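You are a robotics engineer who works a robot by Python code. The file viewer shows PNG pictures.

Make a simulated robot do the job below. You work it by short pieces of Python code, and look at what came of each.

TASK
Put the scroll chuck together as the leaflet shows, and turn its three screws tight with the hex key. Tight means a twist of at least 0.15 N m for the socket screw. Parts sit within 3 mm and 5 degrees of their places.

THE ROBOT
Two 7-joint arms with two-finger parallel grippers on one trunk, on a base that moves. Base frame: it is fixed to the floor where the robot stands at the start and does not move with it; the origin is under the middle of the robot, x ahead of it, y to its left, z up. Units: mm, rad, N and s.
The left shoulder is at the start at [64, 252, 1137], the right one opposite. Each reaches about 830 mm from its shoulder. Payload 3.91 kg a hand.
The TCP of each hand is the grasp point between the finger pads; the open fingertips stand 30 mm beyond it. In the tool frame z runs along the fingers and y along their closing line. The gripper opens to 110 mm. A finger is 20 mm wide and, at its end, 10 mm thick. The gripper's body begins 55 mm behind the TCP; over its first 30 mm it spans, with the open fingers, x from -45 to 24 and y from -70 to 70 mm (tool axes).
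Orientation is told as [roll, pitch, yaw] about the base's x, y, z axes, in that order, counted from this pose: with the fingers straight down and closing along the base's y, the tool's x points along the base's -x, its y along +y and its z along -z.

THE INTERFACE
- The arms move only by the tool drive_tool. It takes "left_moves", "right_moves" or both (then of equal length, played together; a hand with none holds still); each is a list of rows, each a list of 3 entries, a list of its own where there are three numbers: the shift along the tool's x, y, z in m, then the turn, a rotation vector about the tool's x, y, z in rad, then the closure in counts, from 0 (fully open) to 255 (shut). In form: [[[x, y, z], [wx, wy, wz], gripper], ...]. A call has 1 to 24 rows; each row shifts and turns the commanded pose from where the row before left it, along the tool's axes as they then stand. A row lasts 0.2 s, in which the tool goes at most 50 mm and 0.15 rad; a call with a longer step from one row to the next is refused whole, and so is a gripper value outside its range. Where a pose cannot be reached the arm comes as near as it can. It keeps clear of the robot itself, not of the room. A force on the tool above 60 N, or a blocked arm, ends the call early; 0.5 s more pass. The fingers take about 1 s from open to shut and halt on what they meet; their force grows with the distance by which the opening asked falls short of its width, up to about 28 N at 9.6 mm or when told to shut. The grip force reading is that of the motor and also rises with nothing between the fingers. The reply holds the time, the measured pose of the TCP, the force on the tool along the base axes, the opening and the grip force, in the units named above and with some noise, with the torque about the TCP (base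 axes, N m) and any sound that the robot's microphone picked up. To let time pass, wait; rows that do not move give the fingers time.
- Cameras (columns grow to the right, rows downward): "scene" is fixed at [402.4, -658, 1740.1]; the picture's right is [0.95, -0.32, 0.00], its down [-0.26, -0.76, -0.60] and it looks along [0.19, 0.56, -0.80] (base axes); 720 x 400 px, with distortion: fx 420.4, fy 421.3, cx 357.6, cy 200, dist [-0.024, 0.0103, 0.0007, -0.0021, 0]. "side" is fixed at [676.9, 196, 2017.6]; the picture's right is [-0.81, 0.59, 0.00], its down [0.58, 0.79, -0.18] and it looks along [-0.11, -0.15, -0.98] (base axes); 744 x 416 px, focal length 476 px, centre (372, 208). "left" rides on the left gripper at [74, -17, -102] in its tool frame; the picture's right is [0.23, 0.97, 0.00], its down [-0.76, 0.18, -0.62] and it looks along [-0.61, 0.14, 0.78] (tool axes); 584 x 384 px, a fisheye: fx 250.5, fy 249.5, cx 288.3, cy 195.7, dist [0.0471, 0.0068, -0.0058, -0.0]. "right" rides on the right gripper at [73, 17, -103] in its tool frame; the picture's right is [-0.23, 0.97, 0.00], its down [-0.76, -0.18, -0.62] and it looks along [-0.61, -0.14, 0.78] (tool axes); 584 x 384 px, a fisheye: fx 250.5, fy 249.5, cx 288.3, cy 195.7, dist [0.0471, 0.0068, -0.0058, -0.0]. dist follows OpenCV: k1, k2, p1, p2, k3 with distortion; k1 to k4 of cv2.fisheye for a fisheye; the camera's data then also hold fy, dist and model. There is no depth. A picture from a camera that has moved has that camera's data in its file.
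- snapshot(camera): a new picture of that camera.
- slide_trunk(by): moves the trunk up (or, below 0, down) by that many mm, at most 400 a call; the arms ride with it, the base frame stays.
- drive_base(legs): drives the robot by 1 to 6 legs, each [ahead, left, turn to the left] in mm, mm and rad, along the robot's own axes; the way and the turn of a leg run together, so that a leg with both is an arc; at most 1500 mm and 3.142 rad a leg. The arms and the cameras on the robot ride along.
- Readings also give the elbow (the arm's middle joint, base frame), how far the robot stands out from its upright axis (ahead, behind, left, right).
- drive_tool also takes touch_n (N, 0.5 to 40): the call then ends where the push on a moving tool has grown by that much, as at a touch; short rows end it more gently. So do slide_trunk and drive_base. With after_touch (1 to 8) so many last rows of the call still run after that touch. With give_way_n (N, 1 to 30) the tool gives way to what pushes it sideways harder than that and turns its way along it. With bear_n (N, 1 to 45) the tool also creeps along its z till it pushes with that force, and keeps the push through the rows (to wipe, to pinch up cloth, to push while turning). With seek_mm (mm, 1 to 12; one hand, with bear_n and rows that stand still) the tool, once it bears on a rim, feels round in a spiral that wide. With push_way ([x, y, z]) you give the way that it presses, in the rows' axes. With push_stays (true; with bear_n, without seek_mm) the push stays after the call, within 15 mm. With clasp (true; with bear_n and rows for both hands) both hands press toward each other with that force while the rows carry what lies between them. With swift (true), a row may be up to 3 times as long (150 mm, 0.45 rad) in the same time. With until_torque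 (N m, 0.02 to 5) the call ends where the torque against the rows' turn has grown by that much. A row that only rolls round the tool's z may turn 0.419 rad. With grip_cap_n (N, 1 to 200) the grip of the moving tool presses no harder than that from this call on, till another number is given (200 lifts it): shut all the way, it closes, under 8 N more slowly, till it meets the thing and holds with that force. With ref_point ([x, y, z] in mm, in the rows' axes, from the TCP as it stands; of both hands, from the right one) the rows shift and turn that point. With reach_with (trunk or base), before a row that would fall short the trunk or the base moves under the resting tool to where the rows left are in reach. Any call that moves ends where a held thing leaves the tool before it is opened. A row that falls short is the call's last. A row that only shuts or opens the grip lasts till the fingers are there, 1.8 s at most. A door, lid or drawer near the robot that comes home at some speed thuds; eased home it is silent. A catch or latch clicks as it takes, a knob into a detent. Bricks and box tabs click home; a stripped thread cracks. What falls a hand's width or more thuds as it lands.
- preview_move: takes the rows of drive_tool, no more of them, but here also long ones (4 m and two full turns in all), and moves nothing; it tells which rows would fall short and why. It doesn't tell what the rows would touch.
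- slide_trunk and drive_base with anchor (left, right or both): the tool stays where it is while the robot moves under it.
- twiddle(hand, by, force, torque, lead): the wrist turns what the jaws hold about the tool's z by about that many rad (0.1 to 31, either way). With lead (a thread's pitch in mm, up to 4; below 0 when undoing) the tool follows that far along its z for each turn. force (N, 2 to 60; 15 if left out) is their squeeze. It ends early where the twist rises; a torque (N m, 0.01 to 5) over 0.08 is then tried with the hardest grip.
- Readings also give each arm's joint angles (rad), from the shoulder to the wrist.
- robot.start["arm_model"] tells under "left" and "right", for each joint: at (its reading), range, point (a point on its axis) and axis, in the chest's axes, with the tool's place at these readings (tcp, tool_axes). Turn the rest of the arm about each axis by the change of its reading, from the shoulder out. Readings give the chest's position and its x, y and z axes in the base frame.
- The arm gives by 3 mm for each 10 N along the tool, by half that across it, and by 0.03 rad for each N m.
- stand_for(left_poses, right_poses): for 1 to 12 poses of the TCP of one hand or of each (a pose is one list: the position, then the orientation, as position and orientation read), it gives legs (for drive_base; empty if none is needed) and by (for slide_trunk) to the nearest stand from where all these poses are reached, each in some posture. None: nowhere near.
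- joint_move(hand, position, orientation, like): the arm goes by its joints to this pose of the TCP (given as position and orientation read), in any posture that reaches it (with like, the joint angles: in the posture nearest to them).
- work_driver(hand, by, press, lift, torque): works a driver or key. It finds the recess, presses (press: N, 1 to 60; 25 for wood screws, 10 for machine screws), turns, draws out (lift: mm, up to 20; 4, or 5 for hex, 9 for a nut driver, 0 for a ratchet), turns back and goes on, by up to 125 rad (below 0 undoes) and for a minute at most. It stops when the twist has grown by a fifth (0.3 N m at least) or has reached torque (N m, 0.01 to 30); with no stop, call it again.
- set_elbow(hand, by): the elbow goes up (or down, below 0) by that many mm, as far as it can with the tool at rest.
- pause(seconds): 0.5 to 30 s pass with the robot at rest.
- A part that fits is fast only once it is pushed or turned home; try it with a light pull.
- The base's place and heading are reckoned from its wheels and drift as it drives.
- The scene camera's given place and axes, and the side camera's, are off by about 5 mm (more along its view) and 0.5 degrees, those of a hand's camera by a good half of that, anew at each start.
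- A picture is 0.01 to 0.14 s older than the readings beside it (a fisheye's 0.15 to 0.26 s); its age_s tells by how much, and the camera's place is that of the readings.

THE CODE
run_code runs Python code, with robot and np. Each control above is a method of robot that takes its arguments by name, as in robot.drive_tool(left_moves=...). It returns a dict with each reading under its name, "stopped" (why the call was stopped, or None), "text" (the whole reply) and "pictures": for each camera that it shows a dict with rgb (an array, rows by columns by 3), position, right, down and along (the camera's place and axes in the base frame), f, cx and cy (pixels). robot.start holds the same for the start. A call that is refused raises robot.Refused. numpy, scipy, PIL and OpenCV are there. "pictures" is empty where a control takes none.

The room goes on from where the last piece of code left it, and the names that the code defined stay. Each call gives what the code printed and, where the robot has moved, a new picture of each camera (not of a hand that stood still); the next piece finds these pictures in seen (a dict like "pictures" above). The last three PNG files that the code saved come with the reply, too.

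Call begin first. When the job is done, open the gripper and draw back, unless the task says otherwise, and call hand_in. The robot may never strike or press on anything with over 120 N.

Request:
begin()

```text
The code runs in /workdir/runs/start0.
time_s: 0.0
left_position: [391.3, 183.2, 1158.6]
left_orientation: [0.001, 0.0, 0.002]
left_wrist_force: [-0.2, 0.5, -0.5]
left_torque: [-0.04, -0.01, 0.03]
left_gripper_width: 110.2
left_grip_force: 0.1
left_joint angles: [2.251, 0.712, -1.129, 2.002, -1.147, 2.011, -1.716]
left_elbow: [324.4, 448.3, 1208.8]
right_position: [340.3, -133.2, 1113.7]
right_orientation: [0.002, -0.003, 0.0]
right_wrist_force: [-0.3, 0.3, 0.4]
right_torque: [0.03, 0.01, 0.0]
right_gripper_width: 110.1
right_grip_force: 0.0
right_joint angles: [2.075, 0.56, -1.011, 2.201, 1.962, -2.009, 1.738]
right_elbow: [356.7, -404.9, 1161.4]
trunk travel left (down, up): [-400.0, 114.0]
robot x, y, heading: [-1.1, 2.1, 0.003]
stands out: [439.0, 291.0, 523.0, 482.0]
chest position: [45.5, 0.6, 1145.2]
chest axes: [[0.8926, 0.0, -0.4508], [0.0, 1.0, 0.0], [0.4508, 0.0, 0.8926]]
at 0 s; pictures: scene, right, left, side
```

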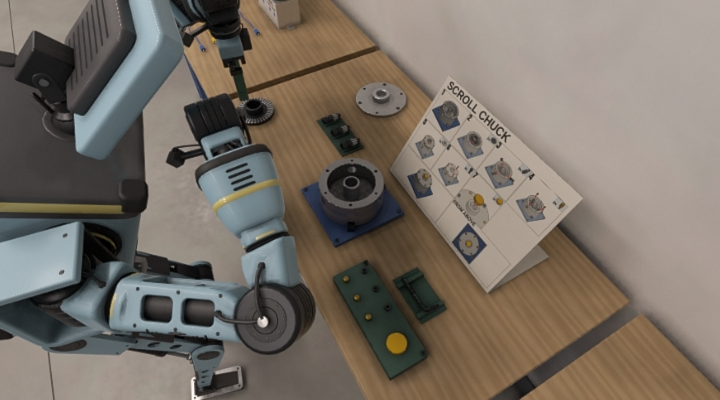

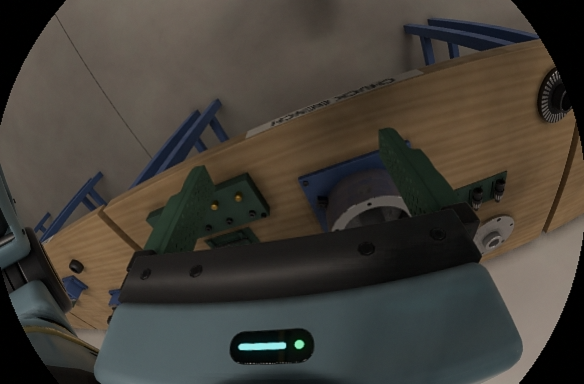

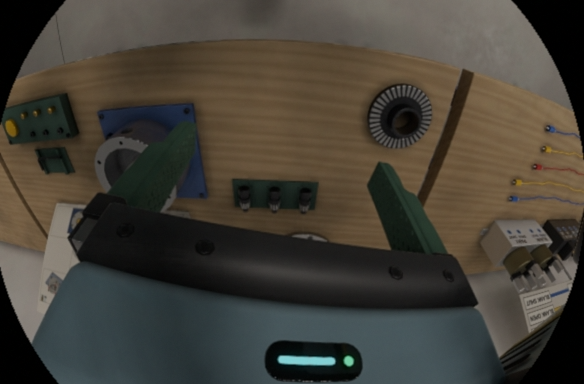

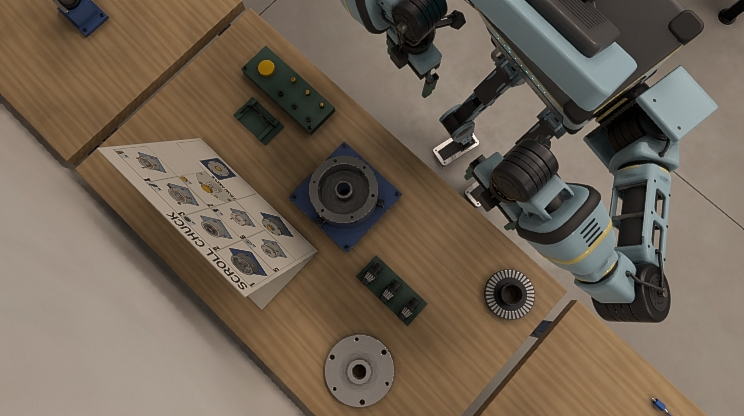

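```python
import os
from PIL import Image
print(os.getcwd(), os.listdir('.'))
s=robot.start
print(s.keys())
for k,v in s['pictures'].items():
    print(k,{a:(b if a!='rgb' else b.shape) for a,b in v.items()})
print(s['arm_model'])
def crop(p,box,sc,name):
    im=Image.fromarray(p['rgb']).crop(box); im=im.resize((int(im.width*sc),int(im.height*sc)),Image.LANCZOS); im.save(name)
crop(s['pictures']['scene'],(380,60,600,300),5,'a.png')
crop(s['pictures']['scene'],(290,70,470,390),4,'b.png')
crop(s['pictures']['side'],(80,30,560,416),3,'c.png')
```

```text
/workdir/runs/start0 ['now.json', '.link', '.new', '.mark', '.shown', 'printed.txt', 'pics']
dict_keys(['stopped', 'text', 'time_s', 'left_position', 'left_orientation', 'left_wrist_force', 'left_torque', 'left_gripper_width', 'left_grip_force', 'left_joint angles', 'left_elbow', 'right_position', 'right_orientation', 'right_wrist_force', 'right_torque', 'right_gripper_width', 'right_grip_force', 'right_joint angles', 'right_elbow', 'trunk travel left (down, up)', 'robot x, y, heading', 'stands out', 'chest position', 'chest axes', 'pictures', 'arm_model'])
scene {'position': array([ 402.4, -658. , 1740.1]), 'right': array([ 0.9474, -0.3201,  0.    ]), 'down': array([-0.257 , -0.7607, -0.5961]), 'along': array([ 0.1908,  0.5648, -0.8029]), 'f': 420.4, 'cx': 357.6, 'cy': 200.0, 'fy': 421.3, 'dist': array([-0.024 ,  0.0103,  0.0007, -0.0021,  0.    ]), 'model': 'radial', 'age_s': 0.06, 'rgb': (400, 720, 3)}
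right {'position': array([ 265.8, -115.2, 1215.1]), 'right': array([ 2.261e-01,  9.741e-01, -9.000e-04]), 'down': array([ 0.7596, -0.1758,  0.6262]), 'along': array([ 0.6098, -0.1423, -0.7797]), 'f': 250.5, 'cx': 288.3, 'cy': 195.7, 'fy': 249.5, 'dist': array([ 0.0471,  0.0068, -0.0058, -0.    ]), 'model': 'fisheye', 'age_s': 0.18, 'rgb': (384, 584, 3)}
left {'position': array([ 318.8,  165.7, 1260.9]), 'right': array([-0.2278,  0.9737, -0.0013]), 'down': array([0.7613, 0.179 , 0.6232]), 'along': array([ 0.6071,  0.141 , -0.782 ]), 'f': 250.5, 'cx': 288.3, 'cy': 195.7, 'fy': 249.5, 'dist': array([ 0.0471,  0.0068, -0.0058, -0.    ]), 'model': 'fisheye', 'age_s': 0.227, 'rgb': (384, 584, 3)}
side {'position': array([ 676.9,  196. , 2017.6]), 'right': array([-0.8056,  0.5924,  0.    ]), 'down': array([ 0.5824,  0.7921, -0.1827]), 'along': array([-0.1083, -0.1472, -0.9832]), 'f': 475.7, 'cx': 372.0, 'cy': 208.0, 'age_s': 0.086, 'rgb': (416, 744, 3)}
{'left': {'at': [2.25182, 0.71157, -1.12975, 2.00224, -1.14633, 2.00992, -1.71653], 'range': [[-1.15192, 2.96706], [-0.40143, 2.56563], [-2.56563, 2.56563], [0.03491, 2.51327], [-2.86234, 2.86234], [-2.00713, 2.00713], [-3.00197, 3.00197]], 'point': [[20.0, 182.0, 0.0], [20.0, 252.0, 0.0], [78.7, 317.2, 47.6], [221.5, 448.8, 179.8], [232.7, 370.0, 244.8], [217.4, 183.0, 336.7], [242.2, 183.0, 287.6]], 'axis': [[0.0, -1.0, 0.0], [-0.6296, 0.0, 0.7769], [-0.5883, -0.6531, -0.4768], [0.786, -0.3233, -0.527], [0.0734, 0.8952, -0.4397], [0.8831, 0.1465, 0.4457], [-0.4507, 0.0005, 0.8927]], 'slides': [False, False, False, False, False, False, False], 'tcp': [303.0, 182.9, 167.1], 'tool_axes': [[-0.8927, -0.0013, -0.4507], [-0.001, 1.0, -0.001], [0.4507, -0.0005, -0.8927]]}, 'right': {'at': [2.07502, 0.55955, -1.01072, 2.20121, 1.96158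, -2.00957, 1.738], 'range': [[-1.15192, 2.96706], [-0.40143, 2.56563], [-2.56563, 2.56563], [0.03491, 2.51327], [-2.86234, 2.86234], [-2.00713, 2.00713], [-3.00197, 3.00197]], 'point': [[20.0, -182.0, 0.0], [20.0, -252.0, 0.0], [94.1, -305.0, 40.9], [271.1, -407.1, 156.7], [259.3, -319.5, 209.2], [191.1, -133.0, 273.9], [216.0, -133.0, 224.9]], 'axis': [[0.0, -1.0, 0.0], [0.4831, 0.0, -0.8755], [0.742, -0.5308, 0.4095], [-0.6562, -0.4502, 0.6055], [-0.3267, 0.8929, 0.3099], [0.8788, 0.1663, 0.4472], [0.4536, -0.0006, -0.8912]], 'slides': [False, False, False, False, False, False, False], 'tcp': [277.3, -133.1, 104.6], 'tool_axes': [[-0.8912, 0.0, -0.4536], [0.0003, 1.0, -0.0005], [0.4536, -0.0006, -0.8912]]}}
at 0 s; pictures: a.png, b.png, c.png
```

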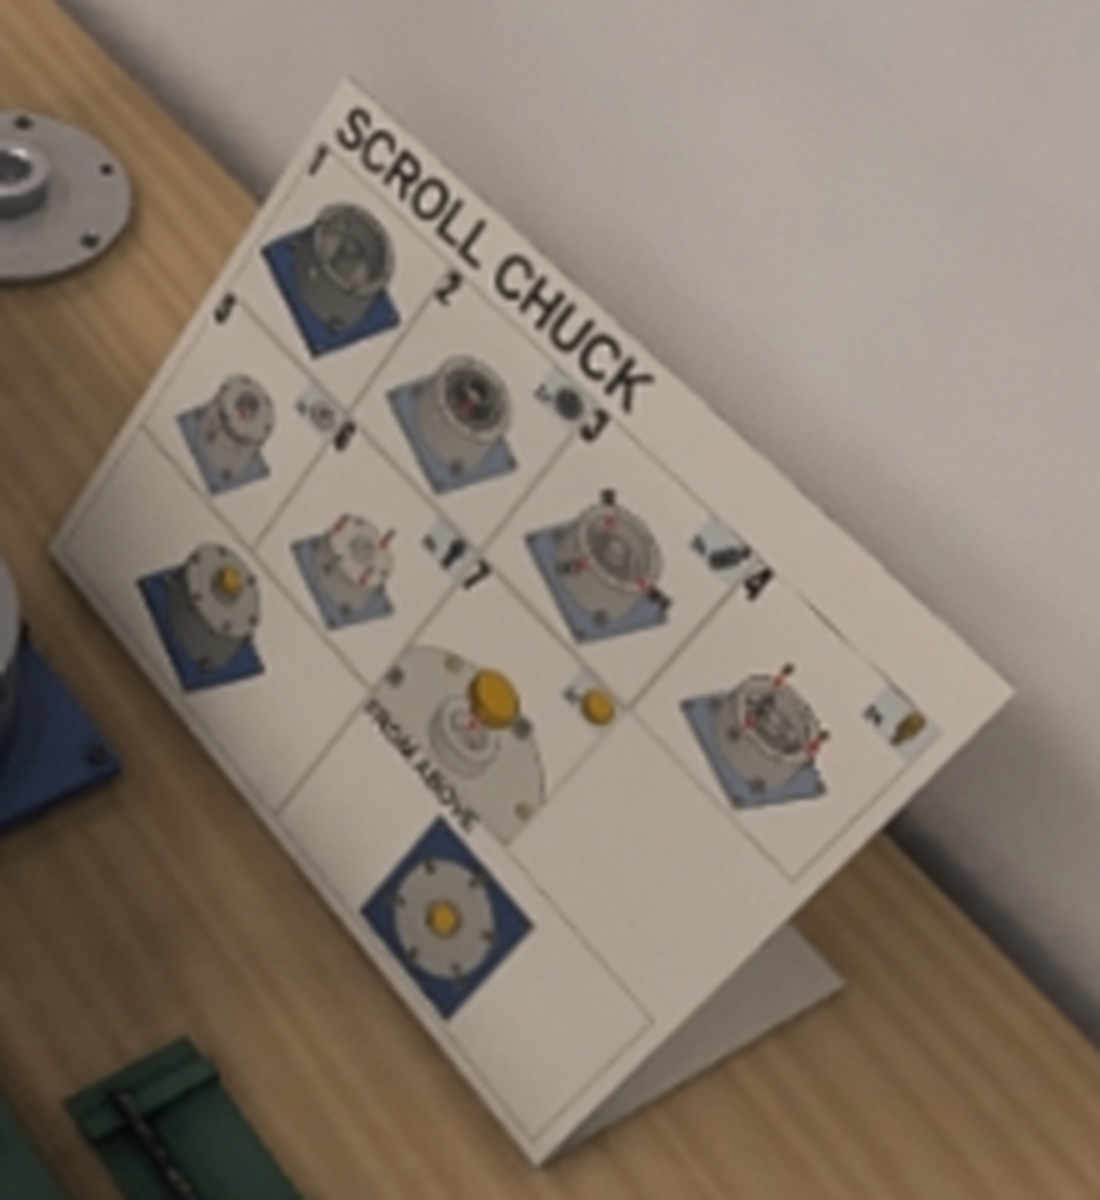

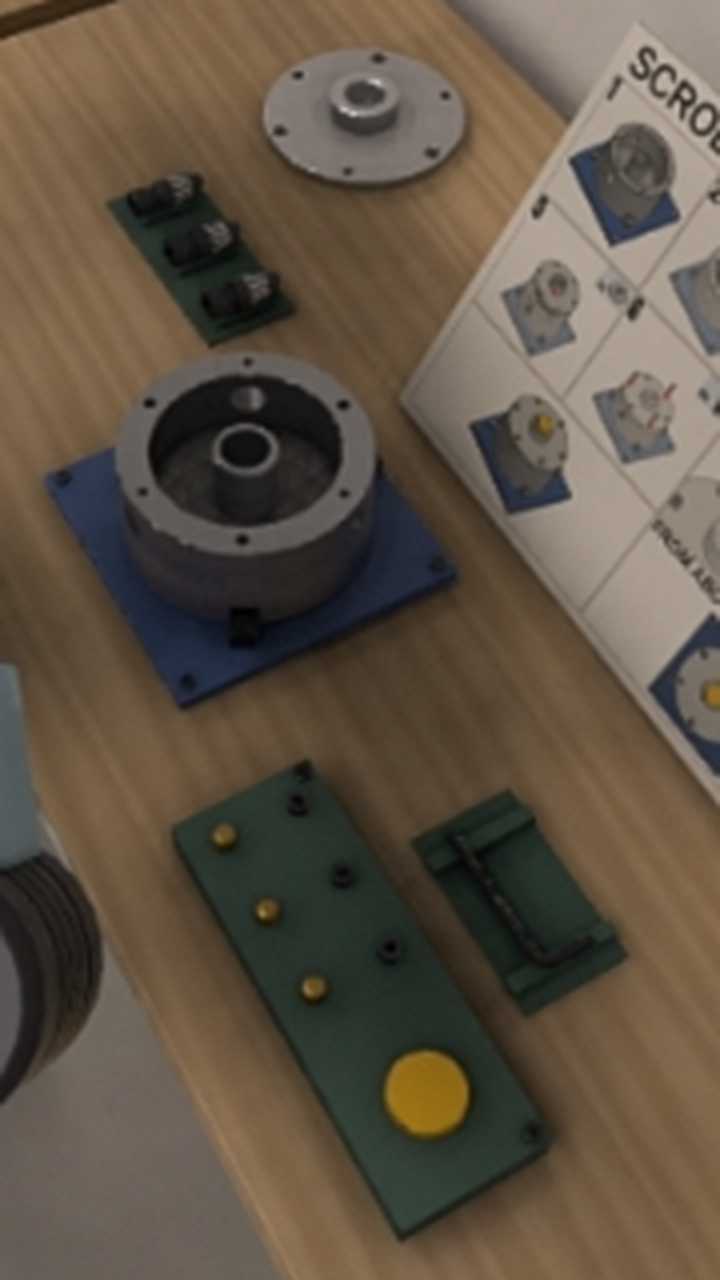

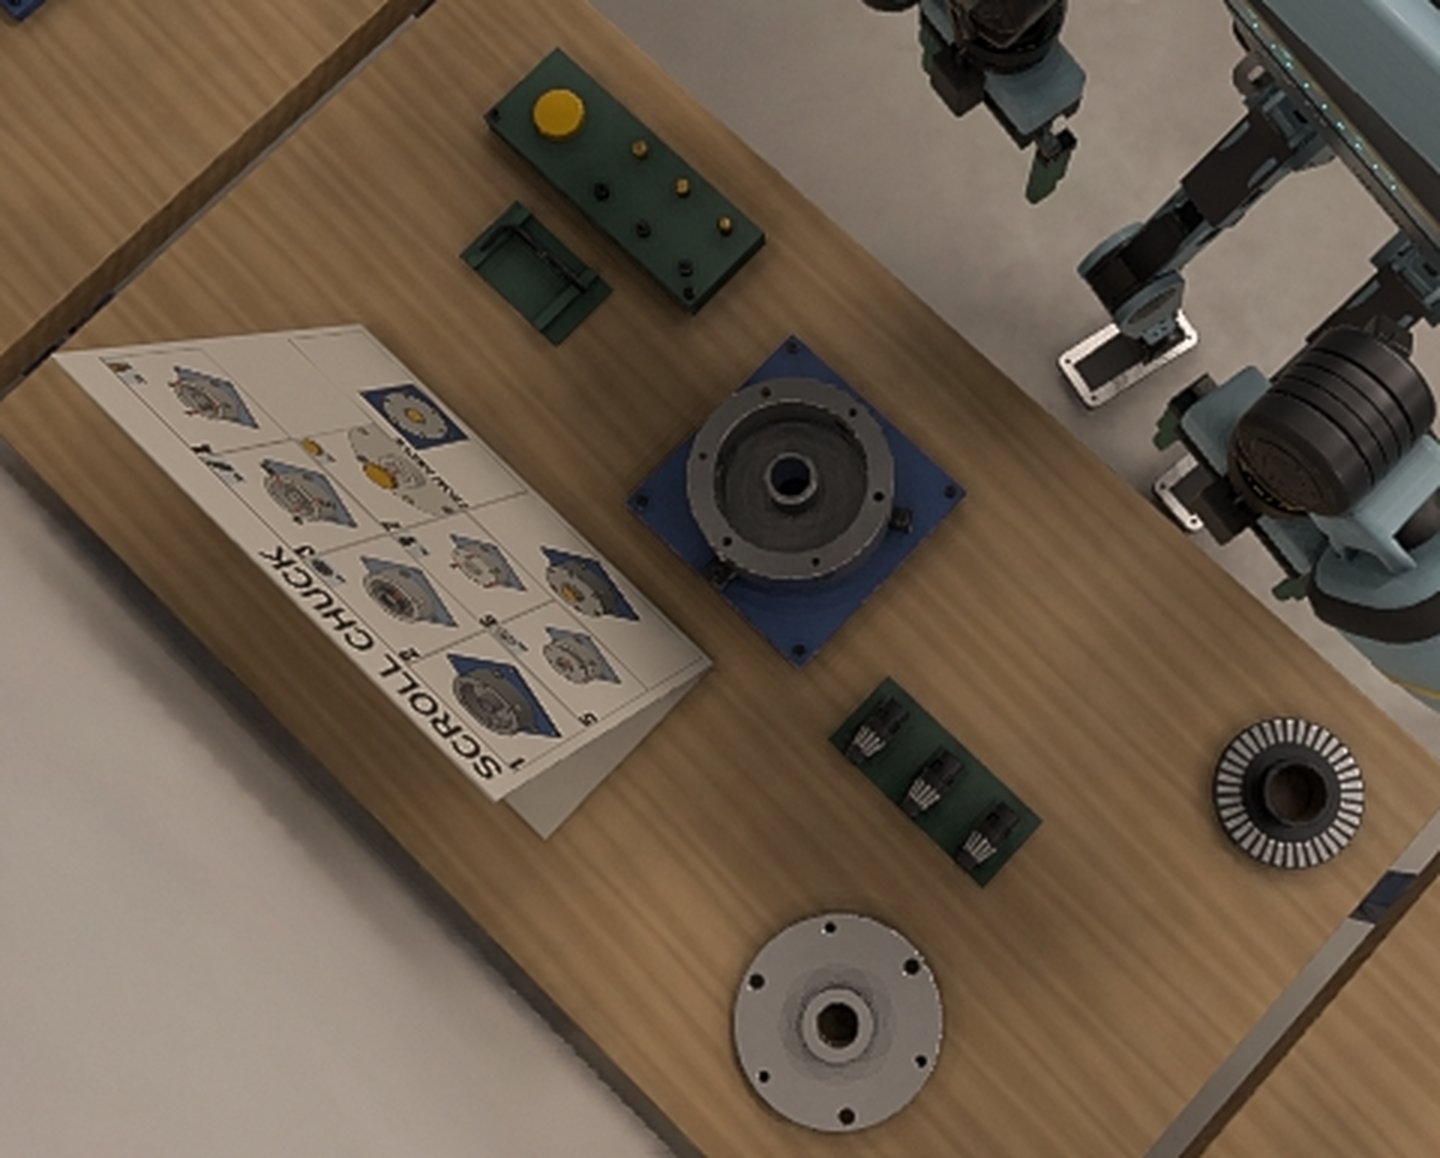

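```python
import cv2
from scipy.spatial.transform import Rotation as Rot
from scipy.optimize import least_squares
from PIL import ImageDraw
np.set_printoptions(precision=3,suppress=True,linewidth=150)
def camR(p): return np.array([p['right'],p['down'],p['along']],float)
def Kof(p): return np.array([[p['f'],0,p['cx']],[0,p.get('fy',p['f']),p['cy']],[0,0,1.]])
def ray(p,uv):
    uv=np.array(uv,float).reshape(-1,1,2); K=Kof(p)
    m=p.get('model')
    if m=='fisheye': n=cv2.fisheye.undistortPoints(uv,K,np.array(p['dist'],float))
    elif m=='radial': n=cv2.undistortPoints(uv,K,np.array(p['dist'],float))
    else: n=cv2.undistortPoints(uv,K,None)
    n=n.reshape(-1,2); d=np.c_[n,np.ones(len(n))]@camR(p); d/=np.linalg.norm(d,axis=1)[:,None]
    return d[0] if len(d)==1 else d
def proj(p,X):
    X=np.array(X,float).reshape(-1,3); c=(X-p['position'])@camR(p).T
    m=p.get('model'); K=Kof(p)
    if m=='fisheye':
        r=np.hypot(c[:,0],c[:,1]); th=np.arctan2(r,c[:,2]); k=p['dist']
        td=th*(1+k[0]*th**2+k[1]*th**4+k[2]*th**6+k[3]*th**8)
        sc=td/np.maximum(r,1e-9)
        uv=np.c_[K[0,0]*c[:,0]*sc+K[0,2],K[1,1]*c[:,1]*sc+K[1,2]]
    else:
        uv=cv2.projectPoints(c.reshape(-1,1,3),np.zeros(3),np.zeros(3),K,np.array(p['dist'],float) if m=='radial' else None)[0].reshape(-1,2)
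    return uv[0] if len(uv)==1 else uv
def onz(p,uv,z):
    d=np.atleast_2d(ray(p,uv)); t=(z-p['position'][2])/d[:,2]; r=p['position']+d*t[:,None]
    return r[0] if len(r)==1 else r
def tri(*obs):
    A=np.zeros((3,3));b=np.zeros(3)
    for p,uv in obs:
        d=ray(p,uv); M=np.eye(3)-np.outer(d,d); A+=M; b+=M@p['position']
    X=np.linalg.solve(A,b)
    return X,[np.round(proj(p,X)-uv,1) for p,uv in obs]
P0=s['pictures']
def sb(x,y): return (290+x/4-.5,70+y/4-.5)
def sa(x,y): return (380+x/5-.5,60+y/5-.5)
def sc_(x,y): return (80+x/3-.5,30+y/3-.5)
for n,a,b in [('hub',sb(245,448),sc_(789,478)),('cover',sb(364,95),sc_(838,1024)),('cap',sb(427,1092),sc_(558,112)),('pin1',sb(223,834),sc_(725,224)),('pin3',sb(313,987),sc_(640,148)),('scr1',sb(297,802),sc_(685,267)),('scr3',sb(390,947),sc_(601,190)),
 ('plate c',sb(184,706),sc_(793,336)),('plate c2',sb(456,574),sc_(627,500)),('plate c3',sb(46,476),sc_(966,492)),('leaf tl',sa(345,76),sc_(497,801)),('leaf tr',sa(1015,690),sc_(52,354)),('leaf bl',sa(50,550),sc_(712,662)),('leaf br',sa(538,1166),sc_(362,325)),('pinion',sb(200,243),sc_(935,782)),('key',sb(545,960),sc_(512,222)),('scroll',(254,104),sc_(1296,795))]:
    print(n,*tri((P0['scene'],a),(P0['side'],b)))
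```

```text
hub [590.012 -41.538 947.792] [array([-1.2, -0. ]), array([-1.2,  0.4])]
cover [802.189 311.185 888.046] [array([-1.,  0.]), array([-1.2,  0.4])]
cap [ 558.933 -425.005  899.626] [array([-1.8, -0. ]), array([-1.4,  0.3])]
pin1 [ 504.318 -258.836  901.639] [array([-2., -0.]), array([-1.6,  0.5])]
pin3 [ 522.417 -356.216  901.642] [array([-1.9, -0. ]), array([-1.5,  0.4])]
scr1 [ 550.947 -250.363  894.5  ] [array([-1.6, -0. ]), array([-1.3,  0.4])]
scr3 [ 569.072 -347.035  896.651] [array([-1.8, -0. ]), array([-1.4,  0.3])]
plate c [ 511.212 -156.537  869.788] [array([-2., -0.]), array([-1.7,  0.6])]
plate c2 [ 701.763 -122.203  872.472] [array([-1.3,  0. ]), array([-1.3,  0.3])]
plate c3 [475.436  37.122 872.59 ] [array([-1.9, -0.1]), array([-1.8,  0.7])]
leaf tl [ 868.056   56.25  1122.641] [array([-1. ,  0.1]), array([-1.2,  0.3])]
leaf tr [ 941.431 -353.231 1126.43 ] [array([-0.8,  0.1]), array([-0.7, -0. ])]
leaf bl [722.376  27.142 867.344] [array([-1.3,  0. ]), array([-1.3,  0.4])]
leaf br [ 796.533 -379.72   869.901] [array([-1.8,  0.1]), array([-1.5,  0.1])]
pinion [635.498 209.975 874.127] [array([-1.4, -0.1]), array([-1.6,  0.5])]
key [ 645.817 -375.101  883.374] [array([-2.5,  0. ]), array([-2.1,  0.4])]
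scroll [417.835 383.356 892.951] [array([-1.7, -0.3]), array([-2. ,  0.8])]
at 0 s; pictures: none, as the robot has not moved
```

```python
R0=np.diag([-1.,1,-1])
def RO(o): return Rot.from_euler('xyz',o).as_matrix()@R0
def OR(R): return Rot.from_matrix(R@R0).as_euler('xyz')
def RD(r=0,p=0,y=0): return RO(np.radians([r,p,y]))
L={'r':s}
G={'left':0,'right':0}
def upd(r):
    L['r']=r; return r
def pose(h):
    r=L['r']; return np.array(r[h+'_position'],float),RO(r[h+'_orientation'])
def show(h,r=None):
    r=r or L['r']
    print(h,'t',r['time_s'],'pos',np.array(r[h+'_position']),'ori',np.round(np.degrees(r[h+'_orientation']),1),'F',r[h+'_wrist_force'],'T',r[h+'_torque'],'w',r[h+'_gripper_width'],'gf',r[h+'_grip_force'],'stop',r['stopped'])
def rows_between(p0,Ra,p1,Rb,g,step=40,astep=0.13,n=None):
    rv=Rot.from_matrix(Ra.T@Rb).as_rotvec(); d=np.array(p1,float)-p0
    if n is None: n=max(1,int(np.ceil(np.linalg.norm(d)/step-1e-9)),int(np.ceil(np.linalg.norm(rv)/astep-1e-9)))
    rows=[]
    for i in range(n):
        Ri=Ra@Rot.from_rotvec(rv*i/n).as_matrix()
        rows.append([list(map(float,Ri.T@d/n/1000)),list(map(float,rv/n)),int(g)])
    return rows
def drive(h,rows,**kw):
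    r=upd(robot.drive_tool(**{h+'_moves':rows},**kw)); return r
def move(h,p=None,R=None,g=None,step=40,astep=0.13,quiet=False,**kw):
    p0,Ra=pose(h)
    if p is None: p=p0
    if R is None: R=Ra
    if g is not None: G[h]=g
    rows=rows_between(p0,Ra,p,R,G[h],step,astep)
    for i in range(0,len(rows),24):
        r=drive(h,rows[i:i+24],**kw)
        if r['stopped']: break
    if not quiet: show(h)
    return r
def prev(h,*poses):
    p0,Ra=pose(h); rows=[]
    for p,R in poses:
        rows+=rows_between(p0,Ra,p,R,G[h],n=1); p0=np.array(p,float);Ra=R
    r=robot.preview_move(**{h+'_moves':rows}); print(r['text']); return r
def snap(c): return robot.snapshot(camera=c)['pictures'][c]
prev('right',([480,-170,1130],RD(0,-30,0)),([700,-170,1100],RD(0,-45,10)),([750,-200,1080],RD(0,-45,10)))
prev('left',([480,150,1150],RD(0,-30,0)),([700,0,1100],RD(0,-45,10)))
```

```text
every row is in reach
every row is in reach
at 0 s; pictures: scene, side
```

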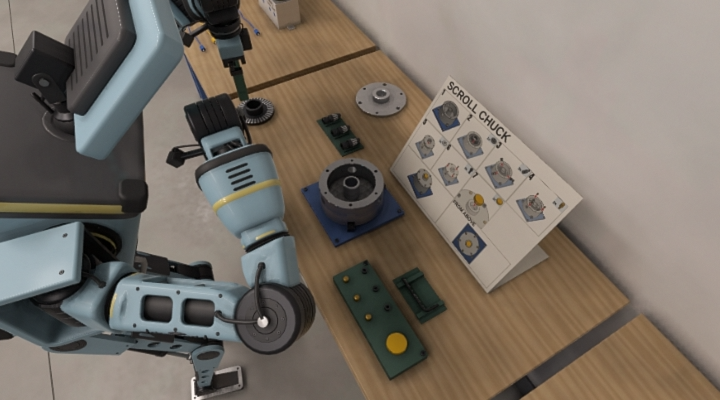

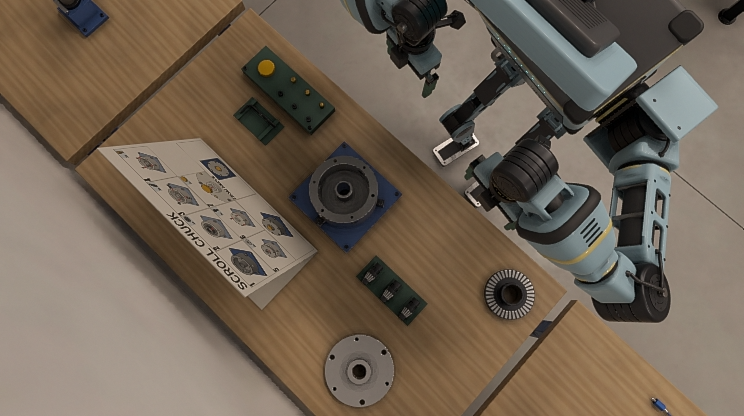

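```python
move('right',[480,-170,1130],RD(0,-30,0))
r=move('right',[760,-130,1090],RD(0,-50,10))
p=snap('right')
def save(p,name,box=None,sc=2,rot=0):
    im=Image.fromarray(p['rgb'])
    if box: im=im.crop(box)
    im=im.resize((int(im.width*sc),int(im.height*sc)),Image.BICUBIC)
    if rot: im=im.rotate(rot,expand=True)
    im.save(name)
save(p,'a.png',None,2.5,180)
```

```text
right t 1.5 pos [ 481.5 -169.3 1130.9] ori [ -0.1 -29.9  -0.1] F [-0.4, -0.4, 0.5] T [0.02, 0.01, 0.01] w 110.1 gf 0.0 stop None
right t 3.6 pos [ 758.2 -126.4 1088.5] ori [ -0.5 -50.   10.5] F [0.0, -0.2, 0.1] T [0.0, -0.02, 0.0] w 110.1 gf 0.1 stop None
at 4 s; pictures: scene, right, side, a.png
```

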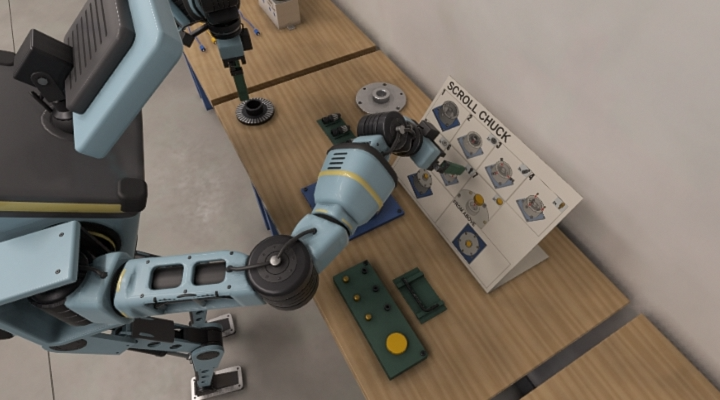

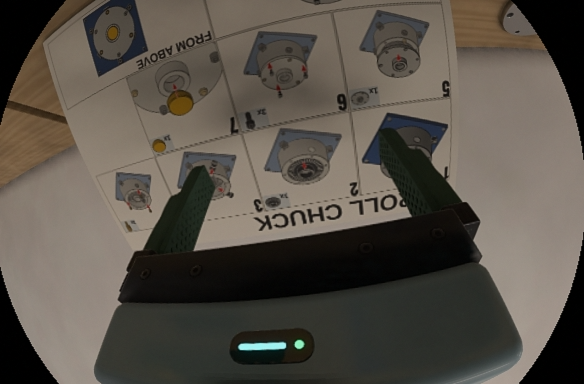

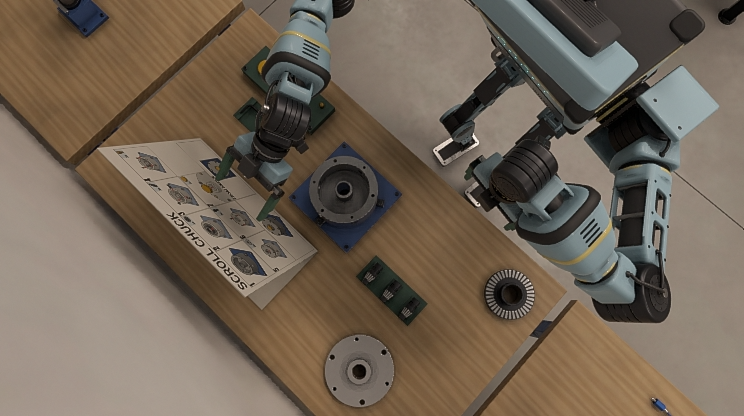

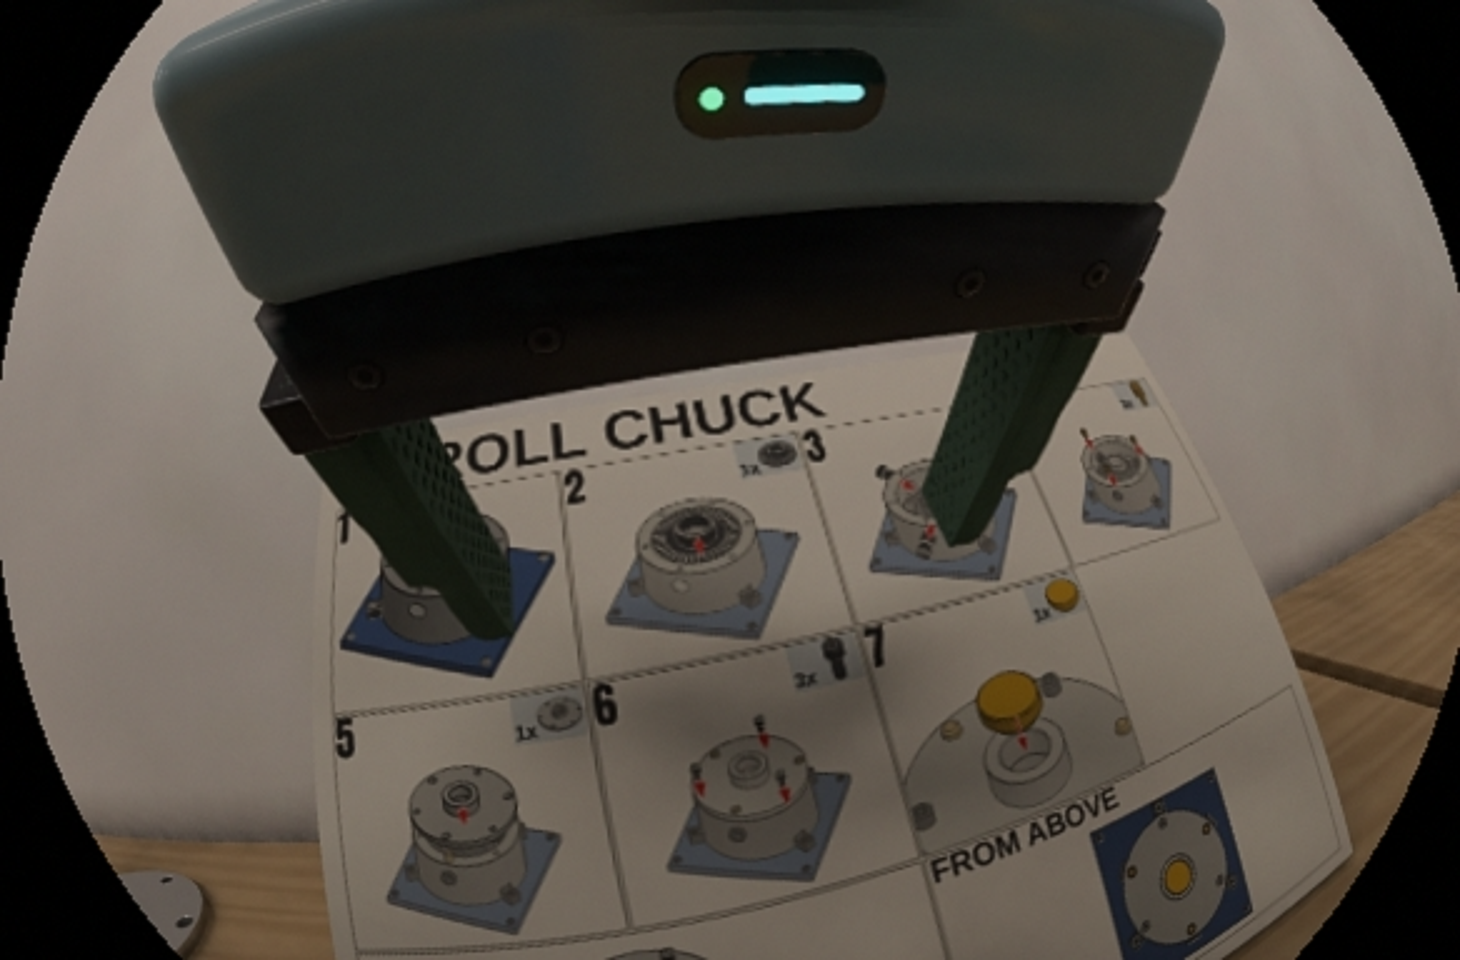

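```python
TL=np.array([868,56,1122.6]);TR=np.array([941.4,-353,1126]);BL=np.array([722.4,27,867.3])
ex=(TR-TL)/np.linalg.norm(TR-TL); ey=BL-TL; ey-=ex*(ey@ex); ey/=np.linalg.norm(ey); en=np.cross(ey,ex); print(ex,ey,en)
def rect(p,O,a,b,w,h,res,name=None,gain=1.0):
    u,v=np.meshgrid(np.arange(0,w,res),np.arange(0,h,res))
    X=O+u[...,None]*a+v[...,None]*b
    uv=proj(p,X.reshape(-1,3)).reshape(u.shape+(2,)).astype(np.float32)
    im=cv2.remap(p['rgb'].astype(np.float32),uv[...,0],uv[...,1],cv2.INTER_CUBIC)
    im=np.clip(im*gain,0,255).astype(np.uint8)
    if name: Image.fromarray(im).save(name)
    return im
def msnap(c,n=4):
    ps=[snap(c) for i in range(n)]
    p=dict(ps[-1]); p['rgb']=np.mean([q['rgb'] for q in ps],0).round().astype(np.uint8)
    for k in ['position','right','down','along']: p[k]=np.mean([q[k] for q in ps],0)
    return p
def leafpose(u,v,d): return TL+ex*u+ey*v+en*d
Rl=RD(0,-68,10)
print(leafpose(300,30,70))
move('right',leafpose(310,25,75),Rl)
p=msnap('right'); rect(p,TL+ex*190+ey*15,ex,ey,230,130,0.16,'a.png',1.4)
move('right',leafpose(110,25,75),Rl)
p=msnap('right'); rect(p,TL+ex*0+ey*15,ex,ey,230,130,0.16,'b.png',1.4)
move('right',leafpose(110,100,75),RD(0,-62,10))
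p=msnap('right'); rect(p,TL+ex*0+ey*105,ex,ey,230,190,0.18,'c.png',1.4)
```

```text
[ 0.177 -0.984  0.008] [-0.493 -0.096 -0.864] [-0.852 -0.149  0.503]
[ 846.571 -252.551 1134.301]
right t 5.1 pos [ 847.7 -265.5 1142.2] ori [  0.6 -68.    9.2] F [-0.4, -0.1, -0.2] T [-0.02, 0.02, 0.01] w 110.1 gf 0.2 stop None
right t 6.8 pos [ 809.6  -69.2 1137.2] ori [  0.5 -68.1   9.6] F [-0.4, 0.4, -0.3] T [-0.01, 0.03, -0.04] w 110.1 gf 0.1 stop None
right t 7.7 pos [ 772.4  -69.1 1074.6] ori [ -0.3 -62.2  10.4] F [0.2, 0.8, 0.6] T [0.0, -0.04, -0.03] w 110.1 gf 0.0 stop None
at 8 s; pictures: scene, right, side, a.png, b.png, c.png
```

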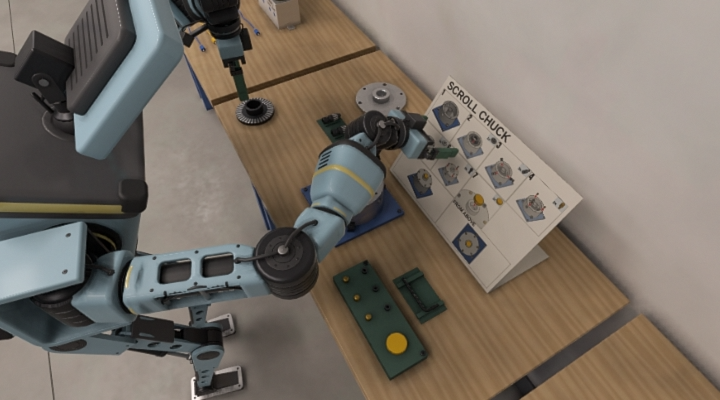

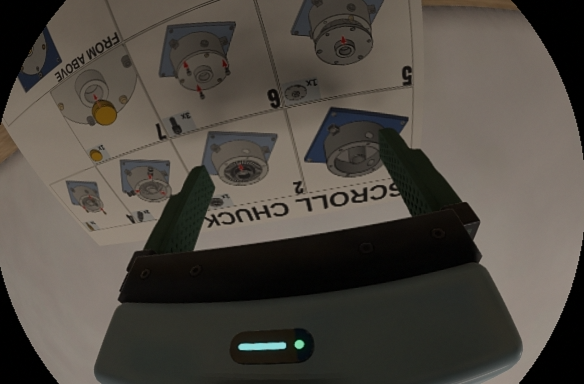

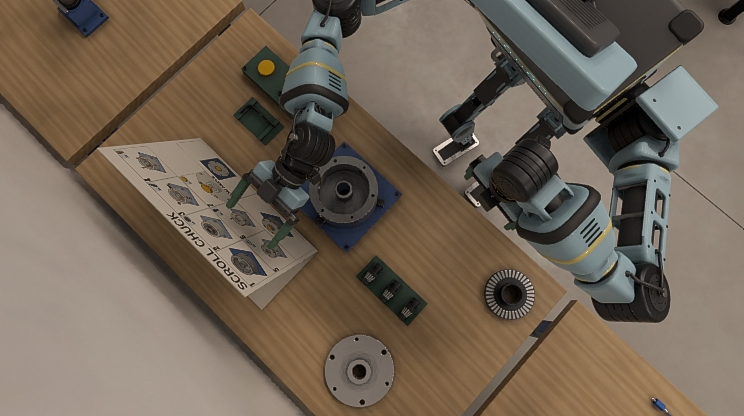

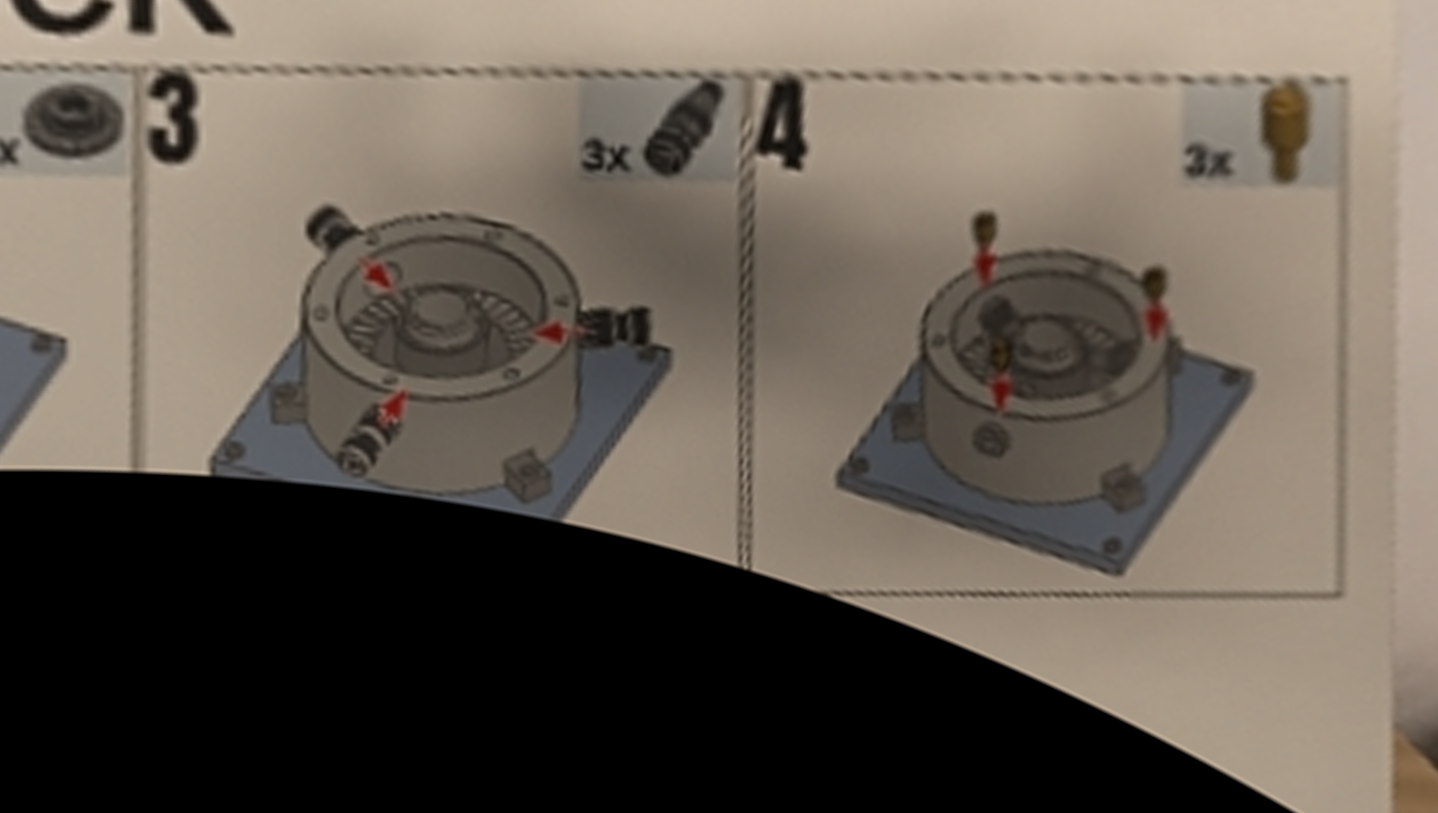

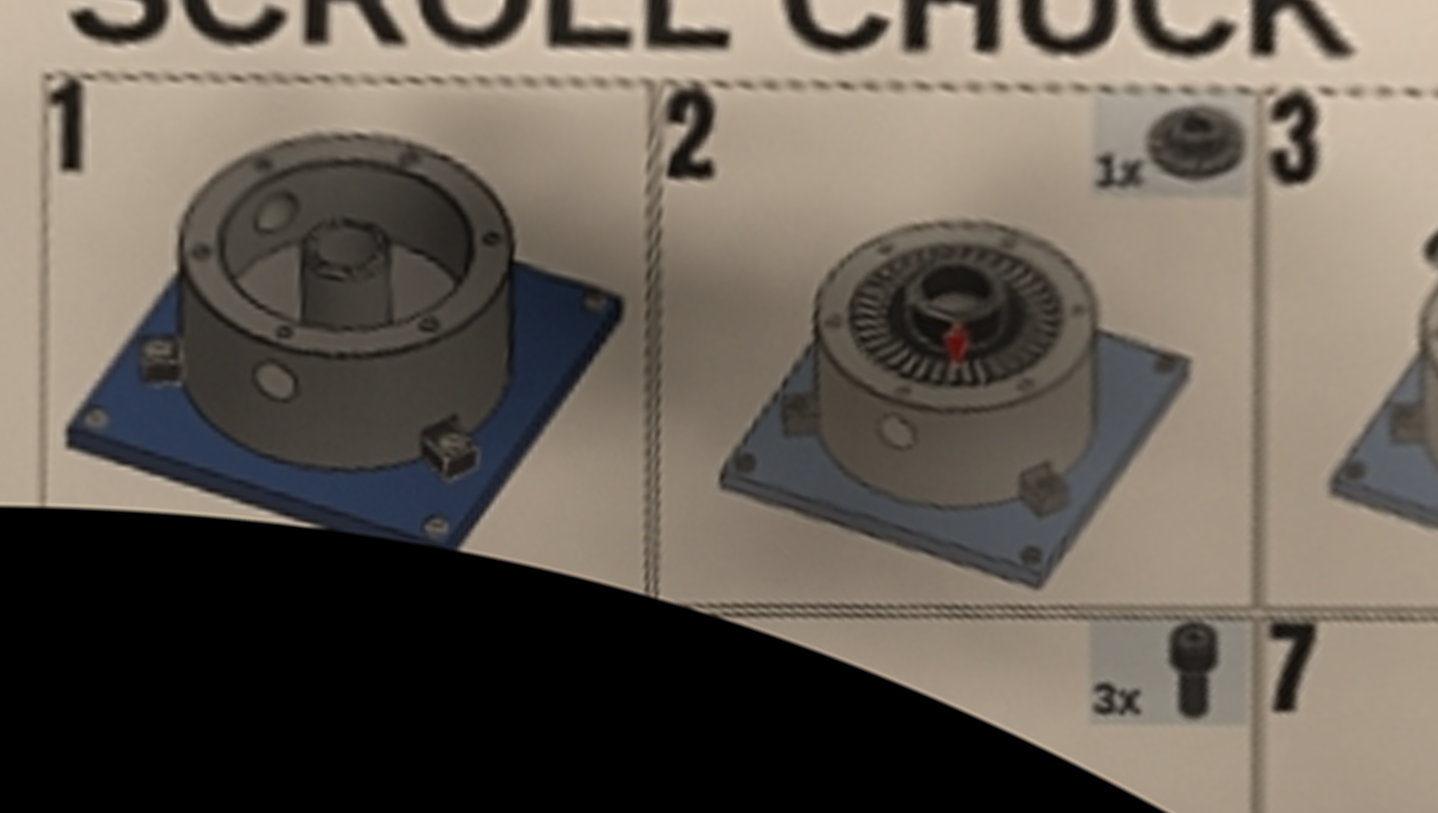

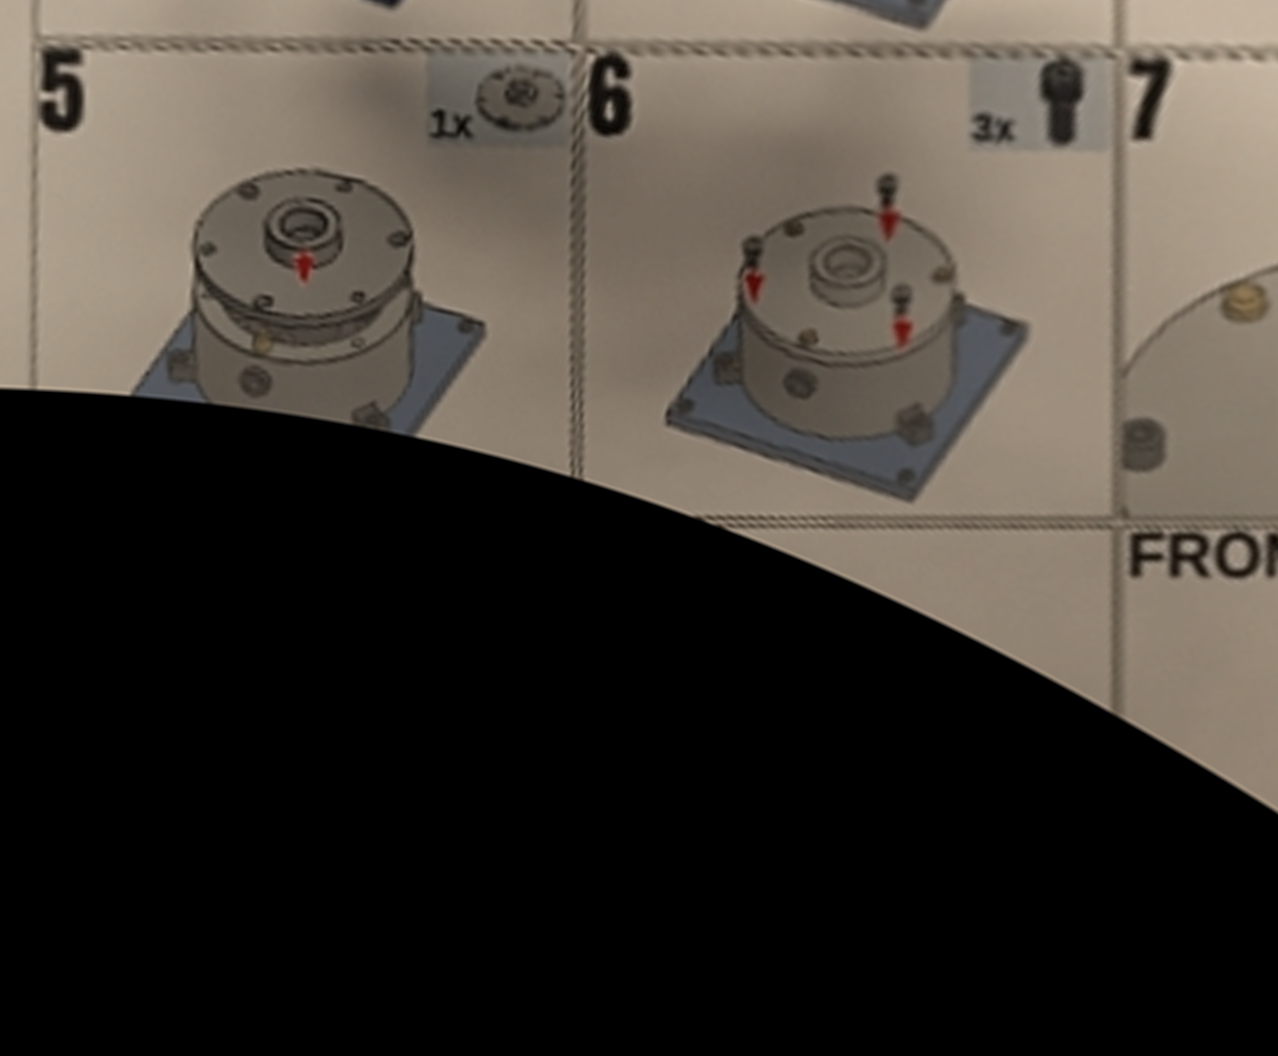

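```python
move('right',leafpose(250,110,85),RD(0,-50,10))
p=msnap('right'); rect(p,TL+ex*170+ey*105,ex,ey,200,195,0.16,'a.png',1.4)
move('right',leafpose(240,190,105),RD(0,-45,10))
p=msnap('right'); rect(p,TL+ex*170+ey*195,ex,ey,150,105,0.12,'b.png',1.4)
move('right',leafpose(70,180,115),RD(0,-45,10))
p=msnap('right'); rect(p,TL+ex*0+ey*195,ex,ey,150,105,0.12,'c.png',1.4)
```

```text
right t 9.0 pos [ 786.5 -215.6 1072.3] ori [  0.1 -50.   10.2] F [0.6, -0.1, -0.4] T [0.02, 0.02, -0.01] w 110.1 gf 0.1 stop None
right t 10.1 pos [ 725.4 -214.  1013.7] ori [ -0.3 -44.9   9.8] F [0.0, -0.5, 1.1] T [0.01, -0.03, -0.01] w 110.1 gf 0.1 stop None
right t 11.7 pos [ 696.6  -46.1 1026.3] ori [  0.3 -45.    9.8] F [0.0, 0.1, -0.2] T [0.03, 0.03, 0.01] w 110.1 gf 0.0 stop None
at 12 s; pictures: scene, right, side, a.png, b.png, c.png
```

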